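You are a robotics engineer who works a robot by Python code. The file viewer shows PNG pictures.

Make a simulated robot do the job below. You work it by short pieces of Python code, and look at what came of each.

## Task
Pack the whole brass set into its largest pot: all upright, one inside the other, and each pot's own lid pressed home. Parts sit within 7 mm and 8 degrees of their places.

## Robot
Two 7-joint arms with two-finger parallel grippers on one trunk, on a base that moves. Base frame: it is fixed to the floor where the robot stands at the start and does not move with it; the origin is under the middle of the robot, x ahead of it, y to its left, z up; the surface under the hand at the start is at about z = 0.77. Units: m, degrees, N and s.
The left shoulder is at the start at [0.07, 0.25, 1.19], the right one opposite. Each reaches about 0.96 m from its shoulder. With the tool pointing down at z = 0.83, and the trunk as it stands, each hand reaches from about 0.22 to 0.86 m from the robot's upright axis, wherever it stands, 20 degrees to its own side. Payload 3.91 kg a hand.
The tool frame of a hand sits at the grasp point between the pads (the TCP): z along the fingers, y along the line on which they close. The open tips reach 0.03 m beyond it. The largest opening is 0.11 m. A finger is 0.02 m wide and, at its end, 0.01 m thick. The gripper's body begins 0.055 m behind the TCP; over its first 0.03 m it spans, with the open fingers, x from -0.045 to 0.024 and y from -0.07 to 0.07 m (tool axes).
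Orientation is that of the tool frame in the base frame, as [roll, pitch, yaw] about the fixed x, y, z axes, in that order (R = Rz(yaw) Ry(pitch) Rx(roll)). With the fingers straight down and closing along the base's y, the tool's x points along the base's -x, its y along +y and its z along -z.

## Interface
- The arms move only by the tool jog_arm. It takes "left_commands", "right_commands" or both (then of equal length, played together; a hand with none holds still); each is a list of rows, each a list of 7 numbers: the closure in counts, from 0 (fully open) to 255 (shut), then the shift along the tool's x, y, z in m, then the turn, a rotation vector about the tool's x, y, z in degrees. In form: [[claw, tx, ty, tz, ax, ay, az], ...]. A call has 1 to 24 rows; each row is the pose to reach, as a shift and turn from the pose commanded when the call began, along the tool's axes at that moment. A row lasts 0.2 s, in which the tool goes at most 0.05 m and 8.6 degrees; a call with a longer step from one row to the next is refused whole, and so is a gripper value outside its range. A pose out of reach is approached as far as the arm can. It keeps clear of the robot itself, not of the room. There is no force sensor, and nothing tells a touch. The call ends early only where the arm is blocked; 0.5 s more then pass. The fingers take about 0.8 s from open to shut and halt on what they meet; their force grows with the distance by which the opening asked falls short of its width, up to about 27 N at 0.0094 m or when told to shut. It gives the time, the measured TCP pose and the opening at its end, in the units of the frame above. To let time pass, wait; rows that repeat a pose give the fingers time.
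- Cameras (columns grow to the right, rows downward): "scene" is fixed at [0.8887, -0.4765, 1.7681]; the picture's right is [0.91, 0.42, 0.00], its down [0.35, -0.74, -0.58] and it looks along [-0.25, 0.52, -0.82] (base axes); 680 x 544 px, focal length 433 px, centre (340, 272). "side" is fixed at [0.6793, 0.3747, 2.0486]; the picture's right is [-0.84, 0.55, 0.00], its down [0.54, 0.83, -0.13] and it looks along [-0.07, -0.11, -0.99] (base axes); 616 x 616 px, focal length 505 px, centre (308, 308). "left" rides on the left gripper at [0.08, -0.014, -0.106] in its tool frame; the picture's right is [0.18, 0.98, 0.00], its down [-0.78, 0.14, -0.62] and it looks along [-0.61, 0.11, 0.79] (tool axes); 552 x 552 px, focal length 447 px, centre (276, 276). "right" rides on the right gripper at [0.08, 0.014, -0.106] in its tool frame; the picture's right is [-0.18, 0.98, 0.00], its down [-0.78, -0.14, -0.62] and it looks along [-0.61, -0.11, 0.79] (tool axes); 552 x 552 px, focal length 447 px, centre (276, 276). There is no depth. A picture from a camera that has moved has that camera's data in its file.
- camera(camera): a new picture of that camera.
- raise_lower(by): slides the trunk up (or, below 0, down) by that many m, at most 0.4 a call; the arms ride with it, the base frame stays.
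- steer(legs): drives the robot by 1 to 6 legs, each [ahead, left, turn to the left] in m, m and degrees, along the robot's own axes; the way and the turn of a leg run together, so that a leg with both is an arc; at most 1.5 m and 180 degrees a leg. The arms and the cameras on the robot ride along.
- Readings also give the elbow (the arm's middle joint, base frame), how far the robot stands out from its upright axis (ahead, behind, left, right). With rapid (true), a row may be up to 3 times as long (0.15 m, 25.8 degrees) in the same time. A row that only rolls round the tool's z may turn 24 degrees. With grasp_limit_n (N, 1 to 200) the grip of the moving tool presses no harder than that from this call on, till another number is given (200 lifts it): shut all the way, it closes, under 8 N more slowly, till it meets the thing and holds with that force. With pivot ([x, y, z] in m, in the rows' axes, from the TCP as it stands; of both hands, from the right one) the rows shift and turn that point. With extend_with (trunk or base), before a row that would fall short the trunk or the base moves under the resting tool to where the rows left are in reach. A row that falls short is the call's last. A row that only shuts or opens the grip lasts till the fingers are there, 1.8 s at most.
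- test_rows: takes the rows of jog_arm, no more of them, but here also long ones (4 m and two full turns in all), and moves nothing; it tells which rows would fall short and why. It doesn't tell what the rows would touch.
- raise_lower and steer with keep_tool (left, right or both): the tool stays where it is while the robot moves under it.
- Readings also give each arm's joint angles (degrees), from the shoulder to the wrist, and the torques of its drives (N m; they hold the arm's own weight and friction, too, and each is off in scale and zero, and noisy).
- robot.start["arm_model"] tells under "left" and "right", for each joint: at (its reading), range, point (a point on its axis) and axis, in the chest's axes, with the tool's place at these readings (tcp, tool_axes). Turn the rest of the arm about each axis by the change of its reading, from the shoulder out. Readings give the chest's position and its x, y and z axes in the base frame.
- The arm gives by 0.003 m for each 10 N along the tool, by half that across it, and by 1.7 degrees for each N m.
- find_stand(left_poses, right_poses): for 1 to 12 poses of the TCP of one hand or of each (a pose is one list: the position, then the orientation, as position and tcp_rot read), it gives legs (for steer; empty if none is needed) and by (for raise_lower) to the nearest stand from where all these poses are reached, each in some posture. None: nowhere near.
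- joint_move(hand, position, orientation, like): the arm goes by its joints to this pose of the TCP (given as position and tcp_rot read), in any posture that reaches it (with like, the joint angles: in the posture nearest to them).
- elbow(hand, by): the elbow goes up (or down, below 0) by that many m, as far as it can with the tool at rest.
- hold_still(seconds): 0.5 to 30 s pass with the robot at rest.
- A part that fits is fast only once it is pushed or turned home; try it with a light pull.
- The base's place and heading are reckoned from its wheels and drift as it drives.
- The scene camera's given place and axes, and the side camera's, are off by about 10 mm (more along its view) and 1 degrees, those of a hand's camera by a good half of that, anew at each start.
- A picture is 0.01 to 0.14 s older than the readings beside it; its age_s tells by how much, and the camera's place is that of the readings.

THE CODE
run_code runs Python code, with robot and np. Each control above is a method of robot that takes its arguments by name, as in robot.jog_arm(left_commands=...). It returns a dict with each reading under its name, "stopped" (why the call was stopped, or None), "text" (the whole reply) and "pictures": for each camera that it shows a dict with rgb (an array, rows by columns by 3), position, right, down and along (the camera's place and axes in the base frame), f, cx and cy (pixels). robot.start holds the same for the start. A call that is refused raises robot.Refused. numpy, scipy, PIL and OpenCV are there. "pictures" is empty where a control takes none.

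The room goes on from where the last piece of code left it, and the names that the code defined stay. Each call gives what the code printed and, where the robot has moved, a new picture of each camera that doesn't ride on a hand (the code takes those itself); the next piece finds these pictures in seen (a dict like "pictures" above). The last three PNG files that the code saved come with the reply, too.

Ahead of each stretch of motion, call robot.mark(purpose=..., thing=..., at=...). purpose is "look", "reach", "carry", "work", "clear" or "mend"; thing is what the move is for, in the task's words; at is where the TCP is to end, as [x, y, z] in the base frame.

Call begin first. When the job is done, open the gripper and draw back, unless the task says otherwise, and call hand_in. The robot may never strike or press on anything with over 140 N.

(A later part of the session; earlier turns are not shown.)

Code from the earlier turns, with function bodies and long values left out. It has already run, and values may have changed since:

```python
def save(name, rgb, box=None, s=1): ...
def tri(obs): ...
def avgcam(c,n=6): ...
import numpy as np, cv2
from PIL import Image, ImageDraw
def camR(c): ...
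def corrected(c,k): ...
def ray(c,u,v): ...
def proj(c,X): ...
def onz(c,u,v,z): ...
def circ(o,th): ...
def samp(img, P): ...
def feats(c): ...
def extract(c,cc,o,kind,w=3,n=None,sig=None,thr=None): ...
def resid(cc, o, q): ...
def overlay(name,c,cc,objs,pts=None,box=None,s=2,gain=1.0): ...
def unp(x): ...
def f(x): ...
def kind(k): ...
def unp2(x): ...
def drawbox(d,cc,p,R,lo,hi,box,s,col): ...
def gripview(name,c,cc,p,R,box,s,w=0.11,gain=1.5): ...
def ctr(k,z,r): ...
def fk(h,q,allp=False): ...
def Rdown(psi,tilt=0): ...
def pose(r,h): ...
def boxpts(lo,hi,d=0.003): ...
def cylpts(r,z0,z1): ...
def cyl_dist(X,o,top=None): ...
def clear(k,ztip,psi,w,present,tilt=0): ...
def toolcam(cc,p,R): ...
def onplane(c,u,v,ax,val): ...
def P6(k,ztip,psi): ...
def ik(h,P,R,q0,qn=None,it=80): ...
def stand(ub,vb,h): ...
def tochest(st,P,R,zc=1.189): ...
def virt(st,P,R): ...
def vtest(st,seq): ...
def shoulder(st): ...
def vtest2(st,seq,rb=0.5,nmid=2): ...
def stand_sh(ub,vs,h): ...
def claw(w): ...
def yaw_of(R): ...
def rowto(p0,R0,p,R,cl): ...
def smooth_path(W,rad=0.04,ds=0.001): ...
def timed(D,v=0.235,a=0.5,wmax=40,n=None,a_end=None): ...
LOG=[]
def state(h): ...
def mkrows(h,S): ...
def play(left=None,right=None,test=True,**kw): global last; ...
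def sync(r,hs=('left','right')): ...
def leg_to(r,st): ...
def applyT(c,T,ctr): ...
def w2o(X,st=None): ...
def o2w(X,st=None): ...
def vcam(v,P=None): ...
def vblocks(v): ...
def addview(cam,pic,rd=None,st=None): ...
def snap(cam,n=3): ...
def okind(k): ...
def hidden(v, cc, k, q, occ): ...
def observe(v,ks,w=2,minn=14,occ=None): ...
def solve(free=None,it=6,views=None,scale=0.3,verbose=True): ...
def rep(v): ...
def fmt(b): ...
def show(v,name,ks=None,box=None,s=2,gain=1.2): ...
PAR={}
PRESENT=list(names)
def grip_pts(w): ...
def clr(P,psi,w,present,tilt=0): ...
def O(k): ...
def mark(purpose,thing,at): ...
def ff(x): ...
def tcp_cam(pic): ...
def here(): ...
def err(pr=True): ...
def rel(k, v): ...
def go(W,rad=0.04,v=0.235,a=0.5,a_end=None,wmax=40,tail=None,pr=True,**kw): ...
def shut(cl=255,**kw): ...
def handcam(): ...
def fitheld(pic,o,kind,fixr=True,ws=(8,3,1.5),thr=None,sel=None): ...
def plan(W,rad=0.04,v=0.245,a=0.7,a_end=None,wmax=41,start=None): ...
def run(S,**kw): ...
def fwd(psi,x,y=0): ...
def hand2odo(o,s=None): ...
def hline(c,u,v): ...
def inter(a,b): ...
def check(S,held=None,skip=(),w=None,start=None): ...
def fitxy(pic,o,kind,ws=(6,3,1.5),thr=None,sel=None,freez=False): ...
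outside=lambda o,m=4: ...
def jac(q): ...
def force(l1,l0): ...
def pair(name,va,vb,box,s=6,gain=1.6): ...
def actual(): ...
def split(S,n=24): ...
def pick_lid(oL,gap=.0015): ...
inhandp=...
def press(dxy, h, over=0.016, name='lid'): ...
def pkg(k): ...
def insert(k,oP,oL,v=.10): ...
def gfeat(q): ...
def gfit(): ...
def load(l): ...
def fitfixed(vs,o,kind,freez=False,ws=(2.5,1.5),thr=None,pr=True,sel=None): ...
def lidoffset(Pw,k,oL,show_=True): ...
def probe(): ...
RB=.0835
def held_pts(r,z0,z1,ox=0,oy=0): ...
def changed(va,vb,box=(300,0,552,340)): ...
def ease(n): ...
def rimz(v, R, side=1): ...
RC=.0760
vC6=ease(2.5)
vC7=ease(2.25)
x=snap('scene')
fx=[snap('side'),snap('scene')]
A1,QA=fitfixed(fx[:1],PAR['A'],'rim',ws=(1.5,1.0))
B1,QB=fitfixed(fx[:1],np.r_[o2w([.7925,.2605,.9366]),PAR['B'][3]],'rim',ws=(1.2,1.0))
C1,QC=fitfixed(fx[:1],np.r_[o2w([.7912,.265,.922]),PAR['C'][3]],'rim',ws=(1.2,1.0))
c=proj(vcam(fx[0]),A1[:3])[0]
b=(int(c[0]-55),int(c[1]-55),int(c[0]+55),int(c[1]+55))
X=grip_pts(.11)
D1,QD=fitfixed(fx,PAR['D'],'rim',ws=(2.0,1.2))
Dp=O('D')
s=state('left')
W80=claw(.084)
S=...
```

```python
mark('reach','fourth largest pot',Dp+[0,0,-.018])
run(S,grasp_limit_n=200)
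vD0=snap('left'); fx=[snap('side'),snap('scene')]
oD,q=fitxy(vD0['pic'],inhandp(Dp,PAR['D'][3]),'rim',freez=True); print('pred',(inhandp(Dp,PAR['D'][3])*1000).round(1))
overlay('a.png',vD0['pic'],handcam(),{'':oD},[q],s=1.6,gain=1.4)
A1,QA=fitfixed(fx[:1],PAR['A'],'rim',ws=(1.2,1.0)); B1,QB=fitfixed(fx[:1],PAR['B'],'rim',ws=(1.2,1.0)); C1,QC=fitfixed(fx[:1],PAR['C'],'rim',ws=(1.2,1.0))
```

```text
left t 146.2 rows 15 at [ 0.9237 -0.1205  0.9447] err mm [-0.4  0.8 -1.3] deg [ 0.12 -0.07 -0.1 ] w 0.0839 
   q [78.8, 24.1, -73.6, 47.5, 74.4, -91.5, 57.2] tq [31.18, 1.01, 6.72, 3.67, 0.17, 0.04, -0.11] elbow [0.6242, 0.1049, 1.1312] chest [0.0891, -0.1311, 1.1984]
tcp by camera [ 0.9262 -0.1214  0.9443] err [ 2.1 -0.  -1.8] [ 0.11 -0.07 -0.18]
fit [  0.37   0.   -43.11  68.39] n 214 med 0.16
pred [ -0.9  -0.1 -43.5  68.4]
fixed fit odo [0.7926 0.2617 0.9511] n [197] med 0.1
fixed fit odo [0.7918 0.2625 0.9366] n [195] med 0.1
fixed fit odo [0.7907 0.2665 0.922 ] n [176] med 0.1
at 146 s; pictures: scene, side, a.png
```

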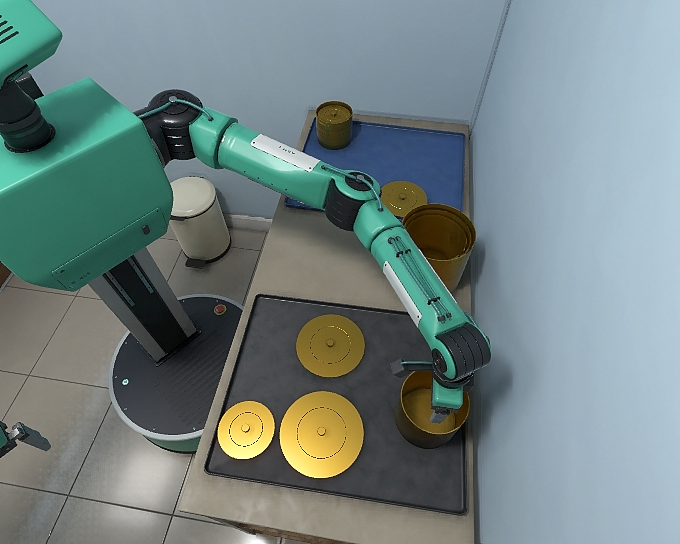

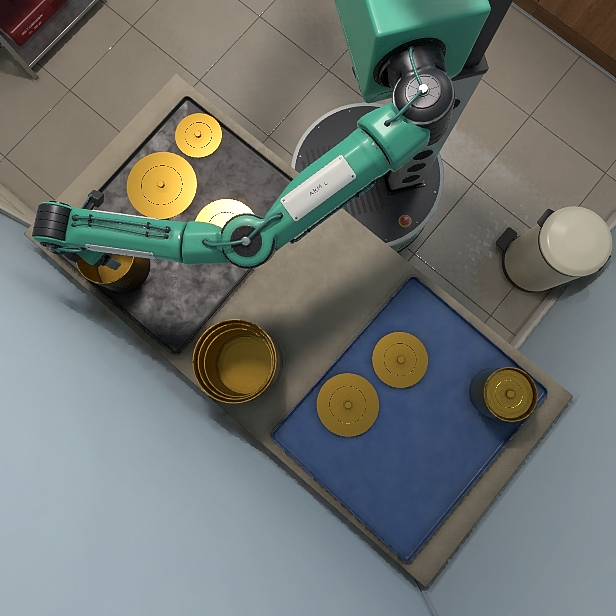

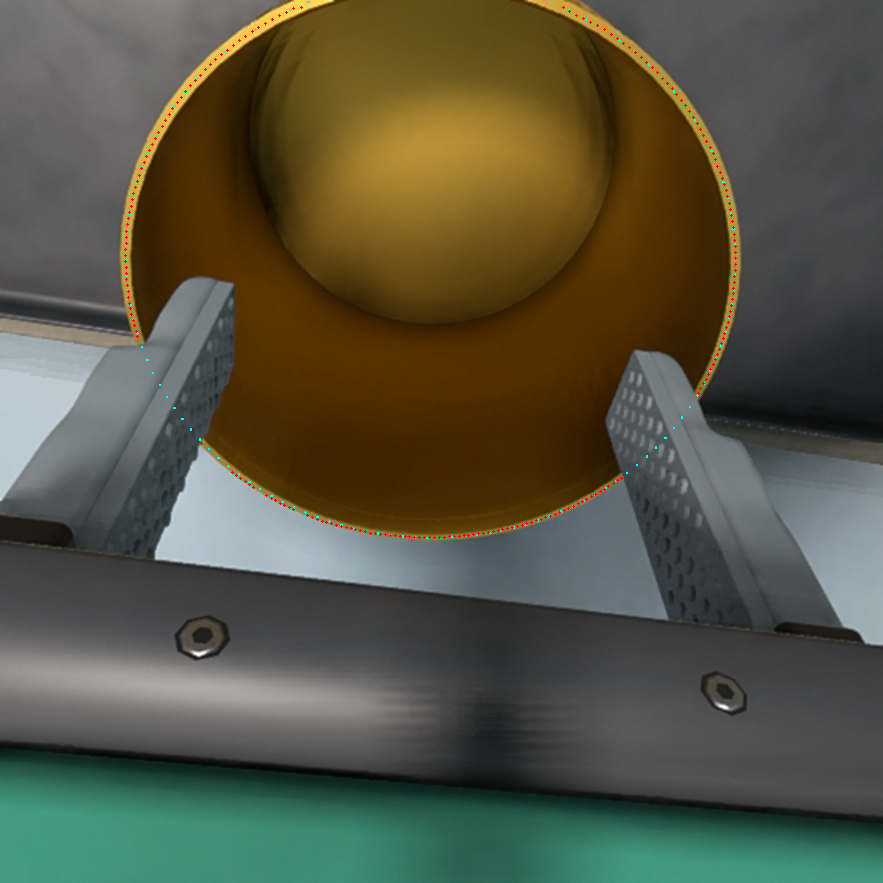

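```python
PAR['A']=A1; PAR['B']=B1; PAR['C']=C1; Ap=O('A'); Bp=O('B'); Cp=O('C')
hc=handcam(); print(type(hc), hc if not isinstance(hc,dict) else {k:v for k,v in hc.items()})
from PIL import ImageDraw
im=Image.fromarray(np.clip(vD0['pic']['rgb']*1.4,0,255).astype(np.uint8)); bx=(0,150,552,420); sc=3
im=im.crop(bx).resize(((bx[2]-bx[0])*sc,(bx[3]-bx[1])*sc),Image.BICUBIC); dr=ImageDraw.Draw(im)
w=.0839
for sg in (-1,1):
    for dpt in range(0,90,10):
        for th in (0,.010,.0148):
            p=proj(hc,np.array([-.0105,sg*(w/2+th),-.03+dpt/1000]))[0]
            u,v=(p[0]-bx[0])*sc,(p[1]-bx[1])*sc
            dr.ellipse([u-2,v-2,u+2,v+2],fill=(255,0,0) if th>.012 else (0,255,255))
            if th>.012: dr.text((u+sg*12-6,v-12),str(dpt),fill=(255,255,255))
im.save('a.png')
```

```text
<class 'dict'> {'position': array([-0.0795937 , -0.01380391,  0.10387387]), 'right': array([-0.18475641,  0.98276107,  0.00676304]), 'down': array([0.77701215, 0.14185569, 0.61329363]), 'along': array([ 0.60176173,  0.1185649 , -0.78982605]), 'f': 447.0, 'cx': 276.0, 'cy': 276.0}
at 146 s; pictures: a.png
```

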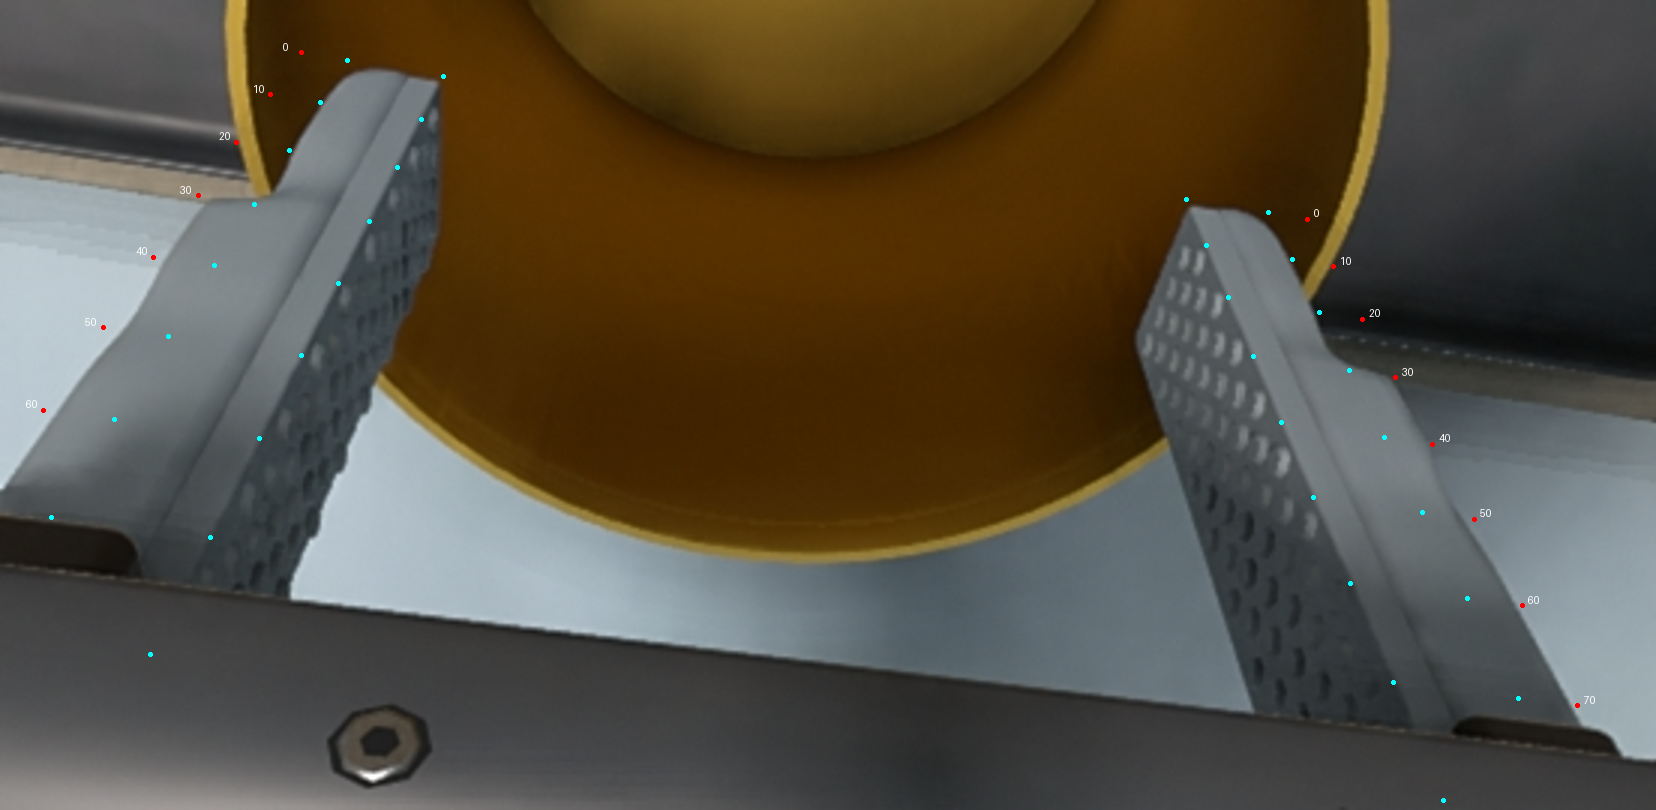

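```python
s=state('left'); tg=np.r_[s[:2]+fwd(17,.0002,0)[:2],.880]
S=plan([[*tg,17,s[4]]],rad=.01,v=.11,a=.35,a_end=.15)
S=np.vstack([S,np.r_[S[-1][:4],0]])
check(S,skip=('D',))
run(S)
vD1=snap('left'); print('w',LOG[-1]['w'],'load',load(LOG[-1]))
oD1,q=fitxy(vD1['pic'],inhandp(Dp,PAR['D'][3]),'rim',freez=True); print('pred',(inhandp(Dp,PAR['D'][3])*1000).round(1))
overlay('a.png',vD1['pic'],handcam(),{'':oD1},[q],s=1.6,gain=1.4)
```

```text
rows 7 clearance ['back 56 mm @6', 'L1 140 mm @7', 'L2 172 mm @7', 'A 242 mm @7']
left t 152.4 rows 7 at [ 0.9254 -0.1215  0.8798] err mm [ 1.1 -0.2 -0.2] deg [-0. -0. -0.] w 0.1038 
   q [74.2, 22.0, -73.3, 43.3, 72.4, -86.3, 55.2] tq [30.93, 0.4, 5.86, 3.76, 0.23, -0.24, -0.16] elbow [0.619, 0.0946, 1.1002] chest [0.089, -0.1311, 1.1984]
tcp by camera [ 0.9266 -0.122   0.8796] err [ 2.4 -0.7 -0.4] [ 0.01  0.13 -0.2 ]
w 0.1038 load -0.2
fit [5.000e-02 2.500e-01 2.135e+01 6.839e+01] n 57 med 0.25
pred [-1.7  0.9 21.3 68.4]
at 153 s; pictures: scene, side, a.png
```

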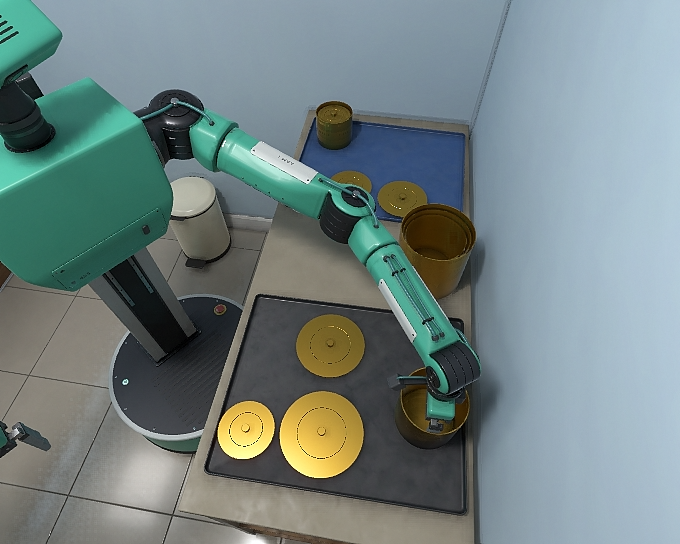

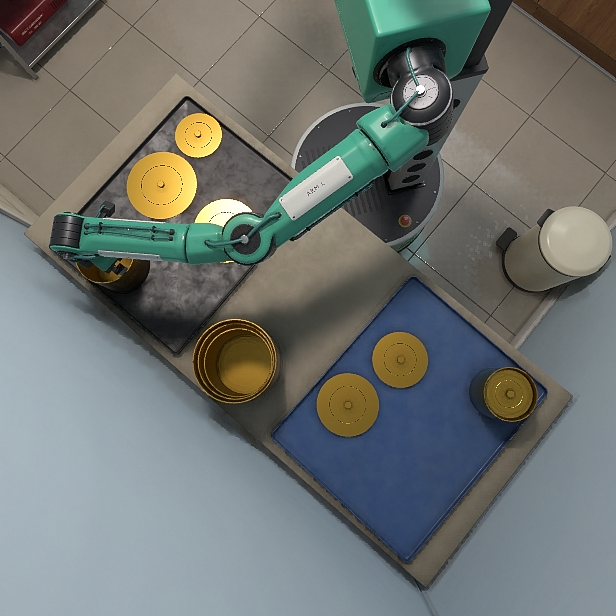

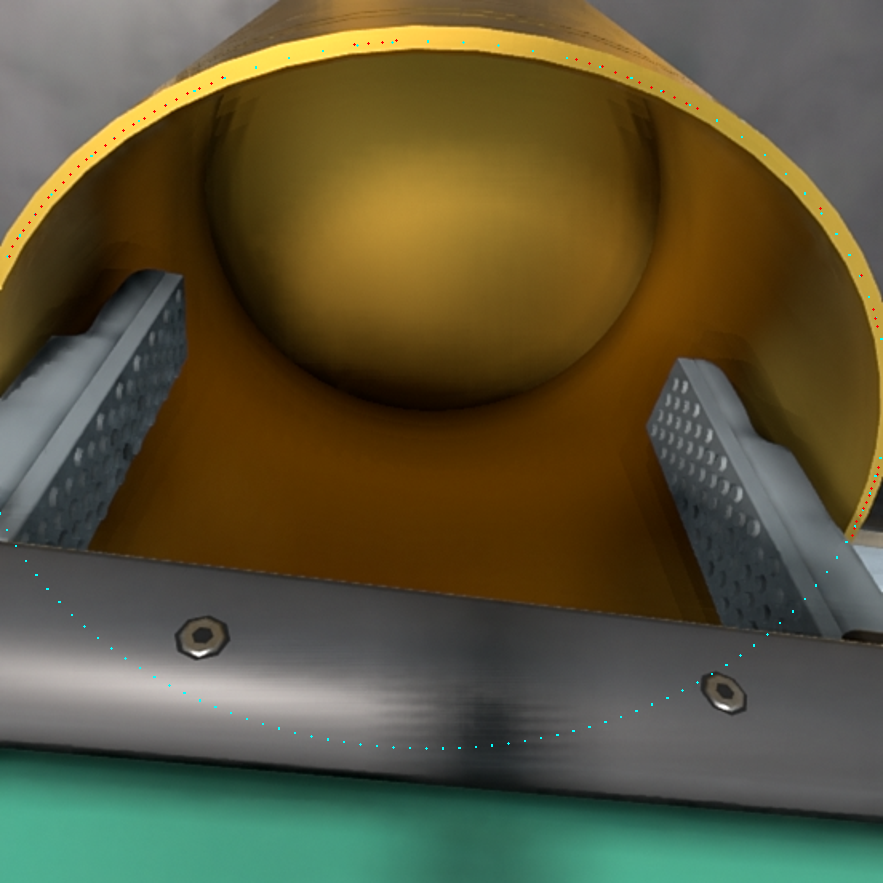

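```python
mark('carry','fourth largest pot',[Cp[0],Cp[1],.886])
s=state('left')
S=plan([[s[0],s[1],s[2]+.016,17,0]],rad=.01,v=.06,a=.3)
run(S)
vD2=snap('left'); print('w',LOG[-1]['w'],'load',load(LOG[-1]))
oD2,q=fitxy(vD2['pic'],oD1,'rim',freez=True)
pair('a.png',vD1,vD2,(0,0,552,400),s=1,gain=1.4)
```

```text
left t 153.7 rows 3 at [ 0.9246 -0.1223  0.8948] err mm [ 0.3 -1.  -1.2] deg [ 0.19  0.06 -0.  ] w 0.1038 
   q [75.0, 22.5, -73.0, 44.6, 72.3, -87.8, 55.9] tq [33.3, 1.25, 6.64, 3.91, 0.18, -0.04, -0.06] elbow [0.6203, 0.0976, 1.1087] chest [0.0894, -0.1312, 1.1984]
tcp by camera [ 0.9246 -0.122   0.8938] err [ 0.3 -0.7 -2.2] [ 0.15  0.13 -0.14]
w 0.1038 load 2.9
fit [-0.12  0.46 21.11 68.39] n 81 med 0.28
at 154 s; pictures: scene, side, a.png
```

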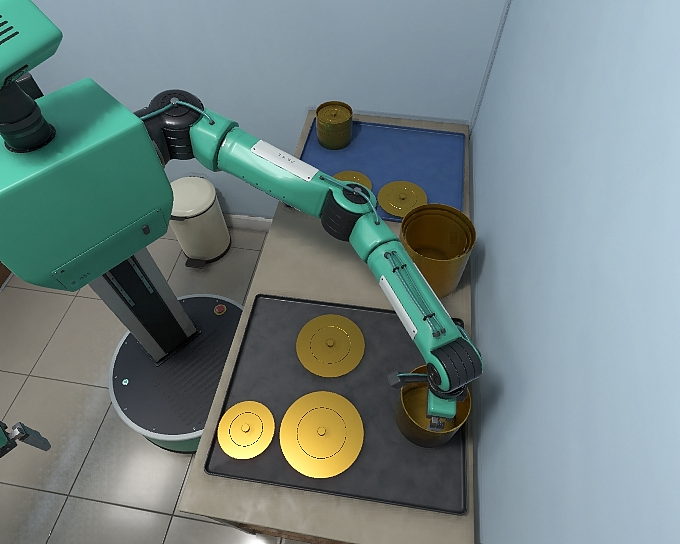

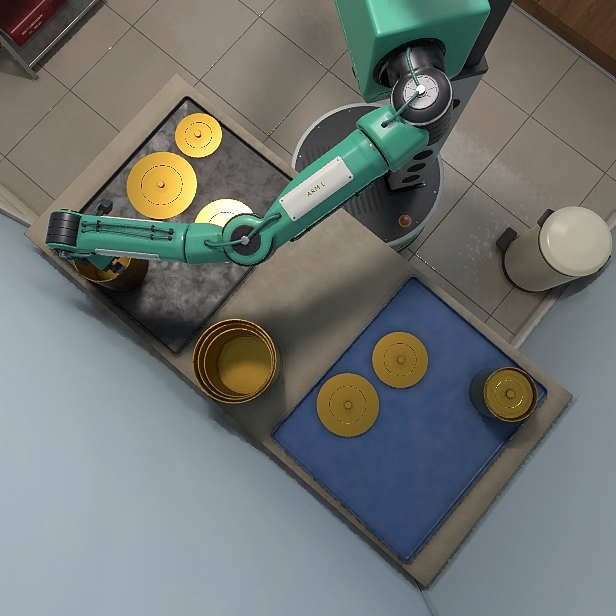

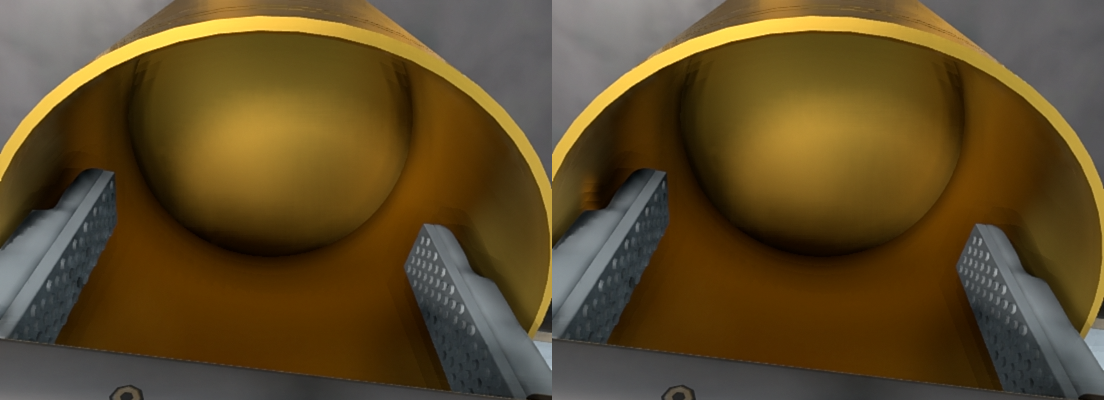

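```python
HD=(.070,-.0213,.104)
s=state('left')
S=plan([[s[0]-.003,s[1]+.008,.97,17,0],[.865,.04,1.088,17,0],[Cp[0],Cp[1],1.078,17,0]],rad=[0,.05,.06,0],v=.21,a=.45,a_end=.25)
print(S[:,:3].round(3))
if check(S,held=HD,skip=('D',),w=.104)>.012:
    run(S); print('w',LOG[-1]['w'],'load',load(LOG[-1]))
    vD3=snap('left'); fx=[snap('side'),snap('scene')]
    oD3,q=fitxy(vD3['pic'],oD2,'rim',freez=True)
    Dw0=np.r_[o2w(actual()+fwd(17,oD3[0],oD3[1])+[0,0,oD3[2]]),PAR['D'][3]]
    Dw,Q=fitfixed(fx,Dw0,'rim',freez=True); print('pred',w2o(Dw0),'C',Cp)
    x=fx[1]; bot=np.r_[Dw[:2],Dw[2]-.1253,.070]
    overlay('a.png',x['pic'],vcam(x),{'':Dw,' ':bot,'  ':PAR['A']},[Q[-1]],box=(380,150,500,270),s=8,gain=1.5)
    pair('b.png',vD2,vD3,(0,0,552,400),s=1,gain=1.4)
```

```text
[[ 0.924 -0.12   0.906]
 [ 0.923 -0.117  0.931]
 [ 0.918 -0.104  0.967]
 [ 0.909 -0.079  0.996]
 [ 0.898 -0.05   1.019]
 [ 0.887 -0.019  1.042]
 [ 0.876  0.011  1.064]
 [ 0.864  0.046  1.079]
 [ 0.851  0.082  1.086]
 [ 0.839  0.12   1.084]
 [ 0.826  0.157  1.083]
 [ 0.814  0.194  1.081]
 [ 0.804  0.225  1.08 ]
 [ 0.797  0.247  1.079]
 [ 0.792  0.261  1.078]
 [ 0.791  0.266  1.078]]
rows 16 clearance ['A 23 mm @16', 'back 54 mm @1', 'L1 74 mm @1', 'L2 124 mm @1']
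left t 159.7 rows 16 at [0.7921 0.2671 1.0765] err mm [ 1.4  0.6 -1.5] deg [ 0.1   0.03 -0.1 ] w 0.1038 
   q [77.3, 76.6, -64.2, 86.5, 86.1, -103.2, 44.3] tq [16.14, 4.85, 10.02, 2.33, 0.2, 0.03, -0.02] elbow [0.4614, 0.4147, 1.1833] chest [0.0894, -0.1286, 1.2014]
tcp by camera [0.7919 0.2658 1.0756] err [ 1.3 -0.7 -2.4] [-0.05  0.16 -0.18]
w 0.1038 load 2.9
fit [ 1.300e-01 -2.000e-02  2.175e+01  6.839e+01] n 65 med 0.27
fixed fit odo [0.7912 0.2663 1.0968] n [82, 116] med 0.17
pred [0.79214927 0.2664515  1.09778181] C [0.79066819 0.26648621 0.92200004]
at 161 s; pictures: scene, side, a.png, b.png
```

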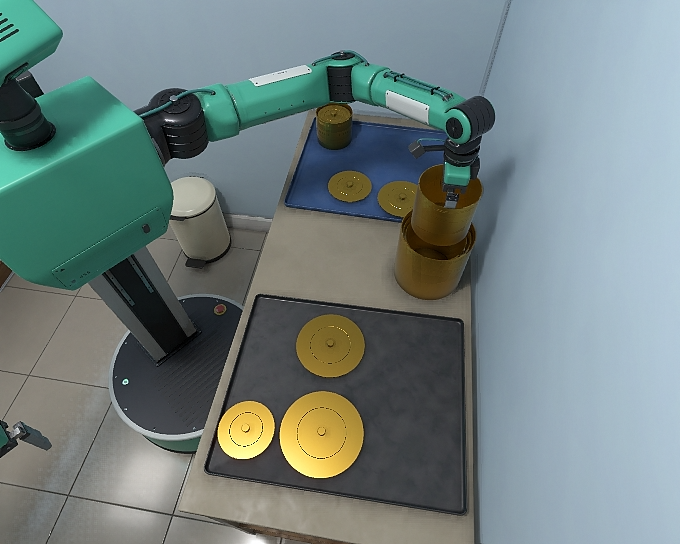

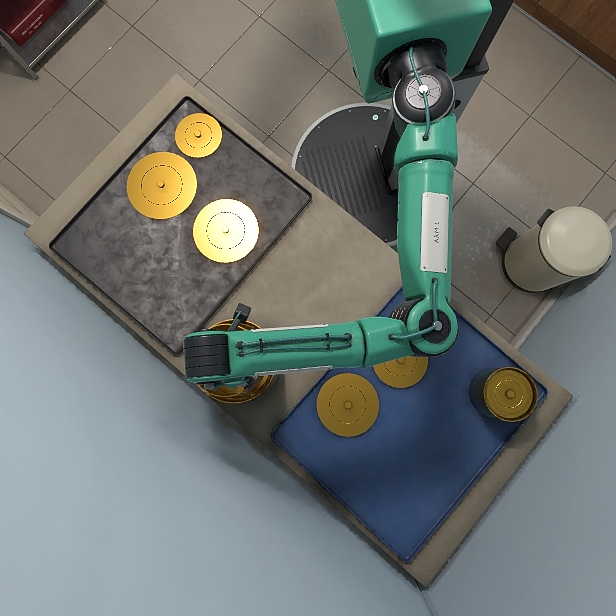

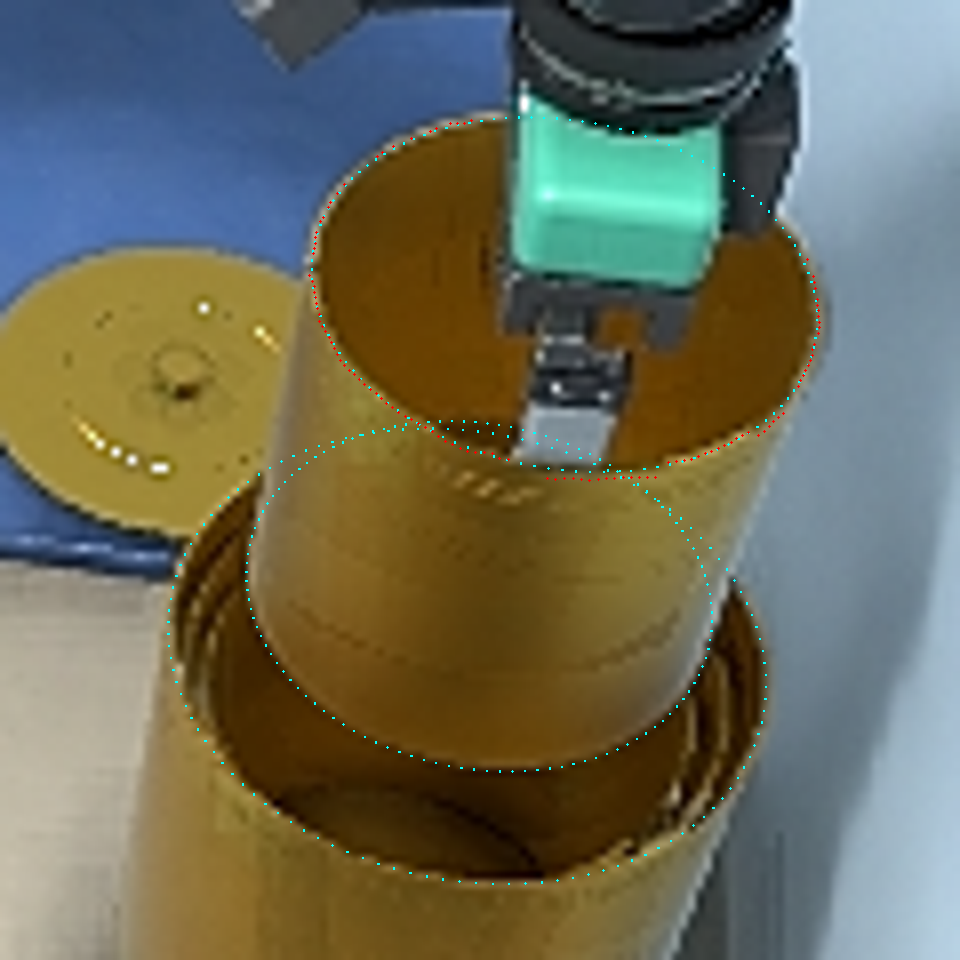

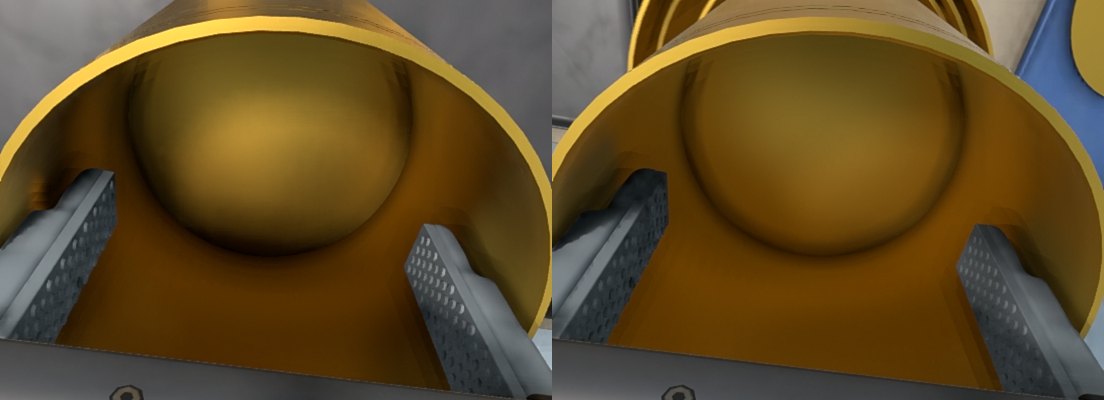

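```python
Ct=np.array([.7921,.2622]); n=Ct-Cp[:2]; n/=np.linalg.norm(n); nud=Ct+.0046*n
s=state('left'); bias=np.array([-.0002,.0012])
S=plan([[*(Cp[:2]+bias),1.04,17,0],[*(Cp[:2]+bias),.945,17,0],[*(nud+bias),.896,17,0]],rad=.015,v=.11,a=.3,a_end=.10)
print(S[:,:3].round(4))
check(S,w=.104,skip=('A','D'))
run(S); print('w',LOG[-1]['w'],'load',load(LOG[-1]),'actual',actual().round(4),'nud',nud.round(4))
vD4=snap('left'); fx=[snap('side'),snap('scene')]
oD4,q=fitxy(vD4['pic'],oD3,'rim',ws=(4,2,1.5),freez=True)
overlay('a.png',vD4['pic'],handcam(),{'':oD4,' ':inhandp(np.r_[Ct,Cp[2]],RC),'  ':inhandp(Bp,RB),'   ':inhandp(Ap,PAR['A'][3])},[q],s=1.8,gain=1.4)
c=proj(vcam(fx[0]),PAR['A'][:3])[0]; bN=(int(c[0]-55),int(c[1]-55),int(c[0]+55),int(c[1]+55))
overlay('b.png',fx[0]['pic'],vcam(fx[0]),{'':PAR['A'],' ':PAR['B'],'  ':np.r_[o2w(np.r_[Ct,Cp[2]]),RC]},None,box=bN,s=8,gain=1.5)
```

```text
[[0.7906 0.2667 1.0708]
 [0.7905 0.2673 1.0528]
 [0.7905 0.2677 1.0315]
 [0.7905 0.2677 1.0101]
 [0.7905 0.2677 0.9888]
 [0.7905 0.2677 0.9675]
 [0.7906 0.2672 0.9466]
 [0.7914 0.2649 0.929 ]
 [0.7922 0.2624 0.9152]
 [0.7928 0.2606 0.9051]
 [0.7932 0.2595 0.8988]
 [0.7934 0.259  0.896 ]]
rows 12 clearance ['back 71 mm @12', 'L3 166 mm @12', 'L2 225 mm @12', 'L4 285 mm @12']
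left t 165.6 rows 12 at [0.7935 0.2627 0.8942] err mm [ 0.1  3.7 -1.8] deg [ 0.1   0.03 -0.1 ] w 0.1038 
   q [60.1, 74.9, -69.2, 84.6, 83.2, -81.1, 44.3] tq [17.01, 10.13, 10.21, 2.34, 0.24, 0.13, -0.07] elbow [0.4589, 0.4126, 1.1449] chest [0.0892, -0.1285, 1.2014]
tcp by camera [0.7932 0.2597 0.8943] err [-0.2  0.7 -1.7] [ 0.1   0.15 -0.2 ]
w 0.1038 load 3.5 actual [0.7933 0.2612 0.8942] nud [0.7936 0.2578]
fit [-5.000e-02  6.800e-01  2.073e+01  6.839e+01] n 86 med 0.29
at 167 s; pictures: scene, side, a.png, b.png
```

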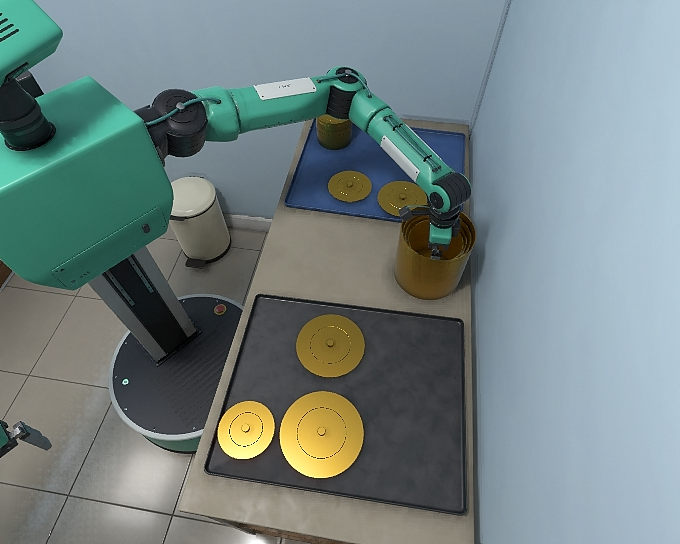

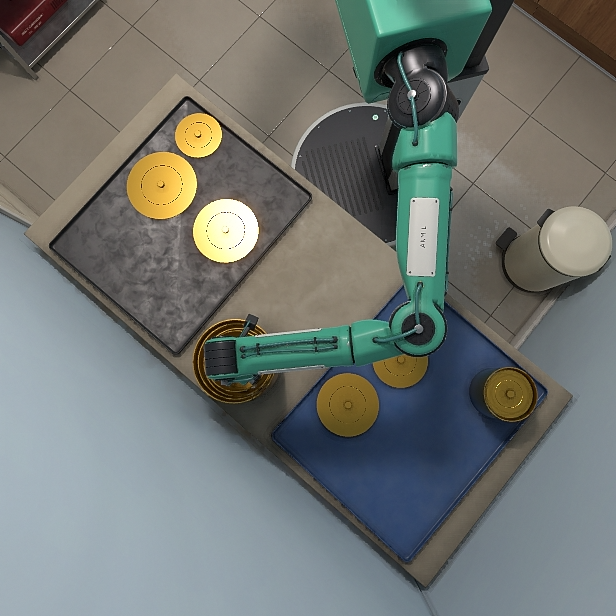

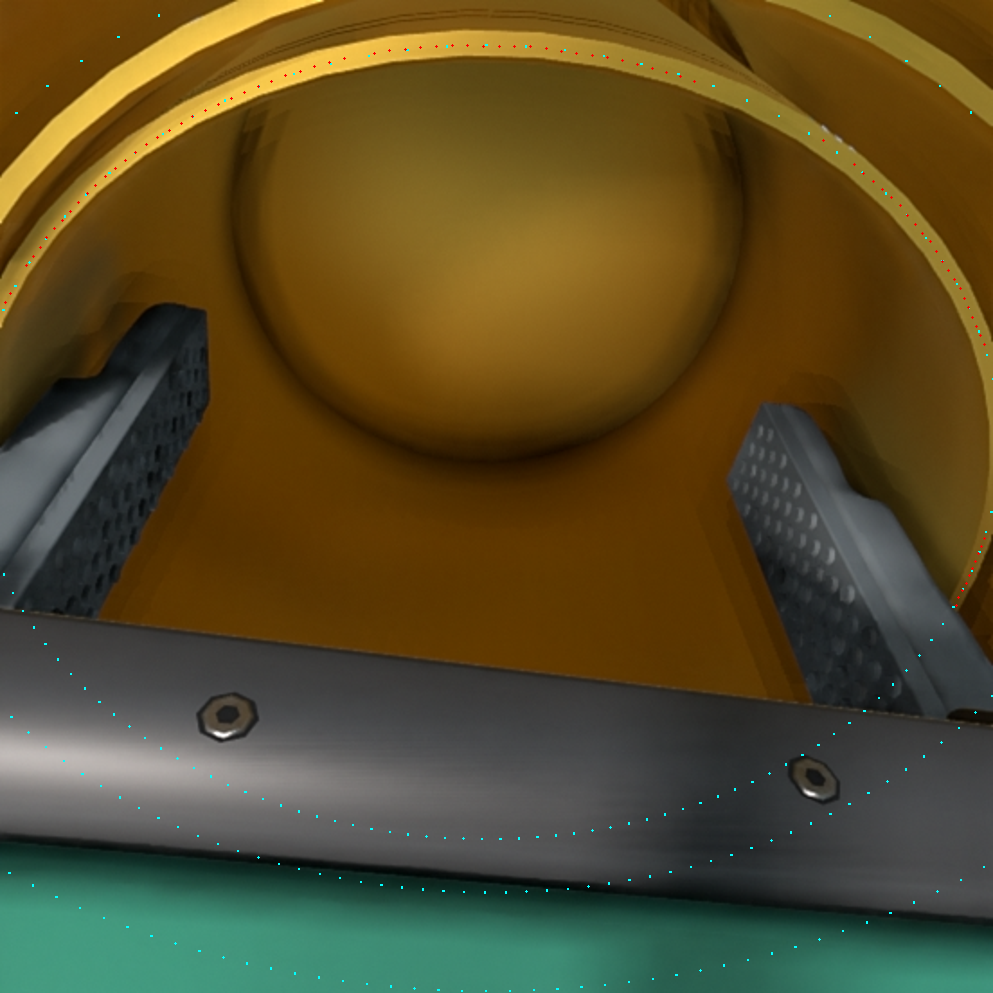

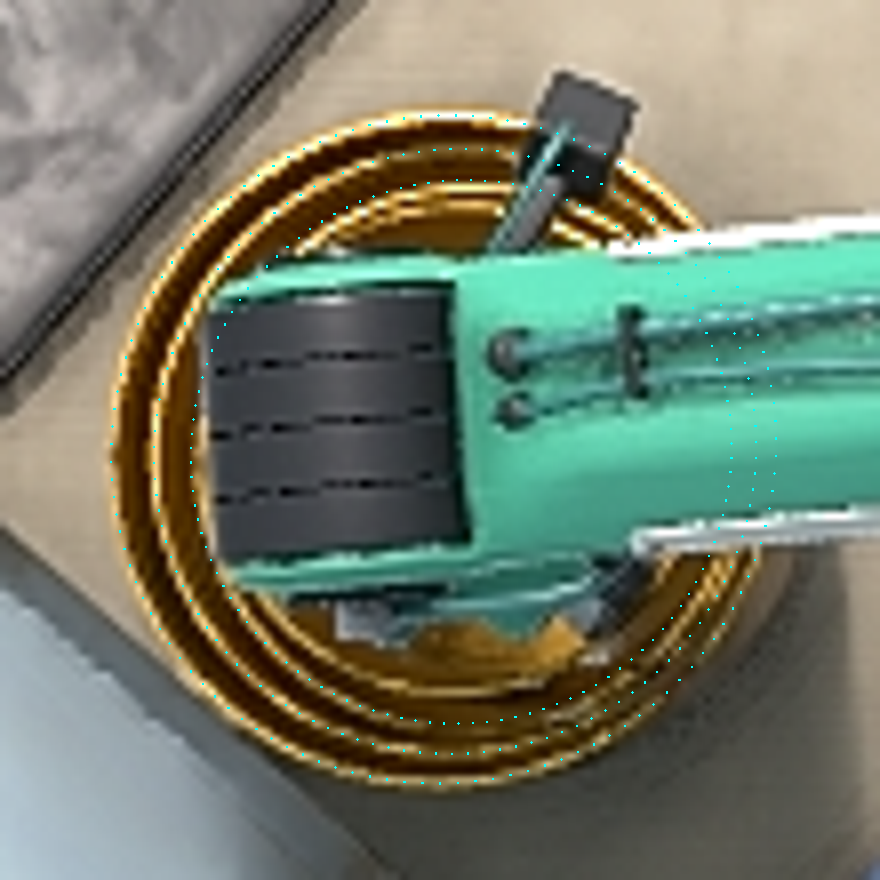

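```python
oC4,q=fitxy(vD4['pic'],inhandp(Cp,RC),'rim',ws=(14,6,3),sel=outside(oD4,14)); print('pred unmoved',(inhandp(Cp,RC)*1000).round(1))
C1,QC=fitfixed(fx[:1],PAR['C'],'rim',ws=(1.0,.8))
need=Ct-w2o(C1)[:2]; print('need',need*1000)
overlay('a.png',vD4['pic'],handcam(),{'':oD4,' ':oC4},[q],s=1.5,gain=1.4)
```

```text
fit [-0.82  6.3  27.76 76.  ] n 30 med 0.49
pred unmoved [-1.   5.8 27.8 76. ]
fixed fit odo [0.7909 0.2652 0.922 ] n [125] med 0.1
need [ 1.16238227 -3.02468207]
at 167 s; pictures: a.png
```

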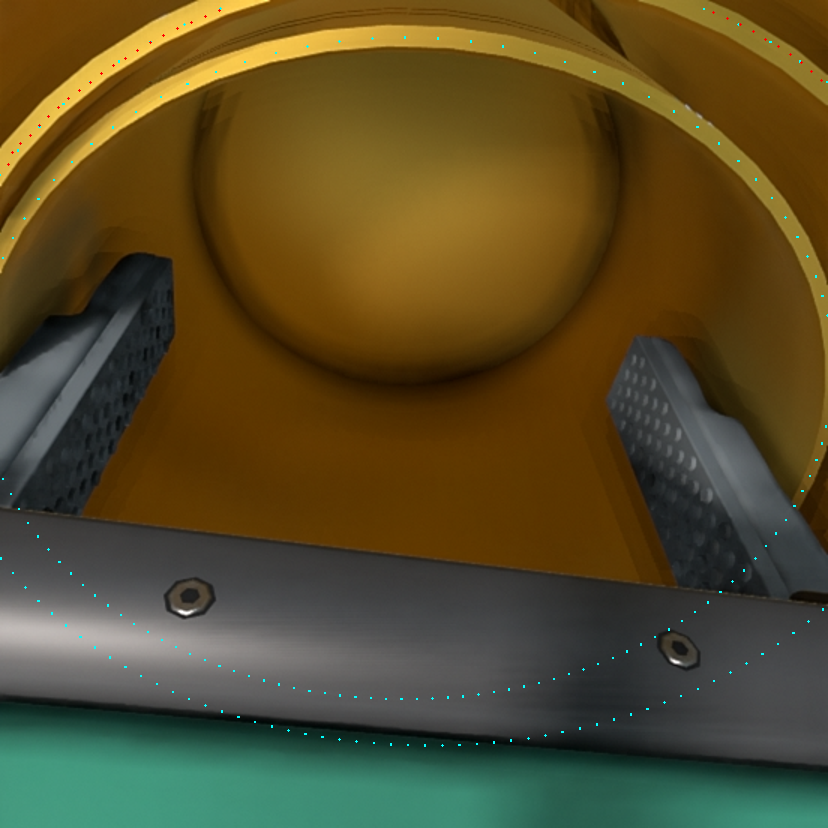

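```python
s=state('left'); p1=s[:2]+need*1.08; pe=Ct+[0,.0018]
S=np.array([[*(s[:2]+need*.7),.8955,17,0],[*p1,.895,17,0],[*p1,.894,17,0],[*(p1*.55+pe*.45),.8925,17,0],[*pe,.890,17,0],[*pe,.887,17,0],[*pe,.8853,17,0]])
run(S); print('w',LOG[-1]['w'],'load',load(LOG[-1]),'actual',actual().round(4))
vD5=snap('left'); fx=[snap('side'),snap('scene')]
oD5,q=fitxy(vD5['pic'],oD4,'rim',ws=(4,2,1.5),freez=True)
C1,QC=fitfixed(fx[:1],np.r_[o2w(np.r_[Ct,Cp[2]]),RC],'rim',ws=(1.0,.8))
B1,QB=fitfixed(fx[:1],PAR['B'],'rim',ws=(1.0,.8))
overlay('a.png',vD5['pic'],handcam(),{'':oD5,' ':inhandp(w2o(C1),RC)},[q],s=1.5,gain=1.4)
overlay('b.png',fx[0]['pic'],vcam(fx[0]),{'':PAR['A'],' ':B1,'  ':C1},None,box=bN,s=8,gain=1.5)
```

```text
left t 170.8 rows 7 at [0.7924 0.2644 0.8845] err mm [ 0.3  0.4 -0.8] deg [-0. -0. -0.] w 0.1038 
   q [60.6, 74.9, -71.6, 84.0, 83.6, -79.2, 44.0] tq [15.54, 8.96, 8.73, 2.17, 0.21, 0.07, -0.01] elbow [0.4573, 0.4108, 1.1478] chest [0.0893, -0.1298, 1.2032]
tcp by camera [0.793  0.2624 0.8852] err [ 0.9 -1.6 -0.1] [-0.01  0.1  -0.17]
w 0.1038 load -0.0 actual [0.7927 0.2634 0.8848]
fit [-5.000e-02  3.400e-01  2.213e+01  6.839e+01] n 85 med 0.23
fixed fit odo [0.7921 0.2612 0.922 ] n [128] med 0.1
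fixed fit odo [0.7918 0.2625 0.9366] n [148] med 0.1
at 172 s; pictures: scene, side, a.png, b.png
```

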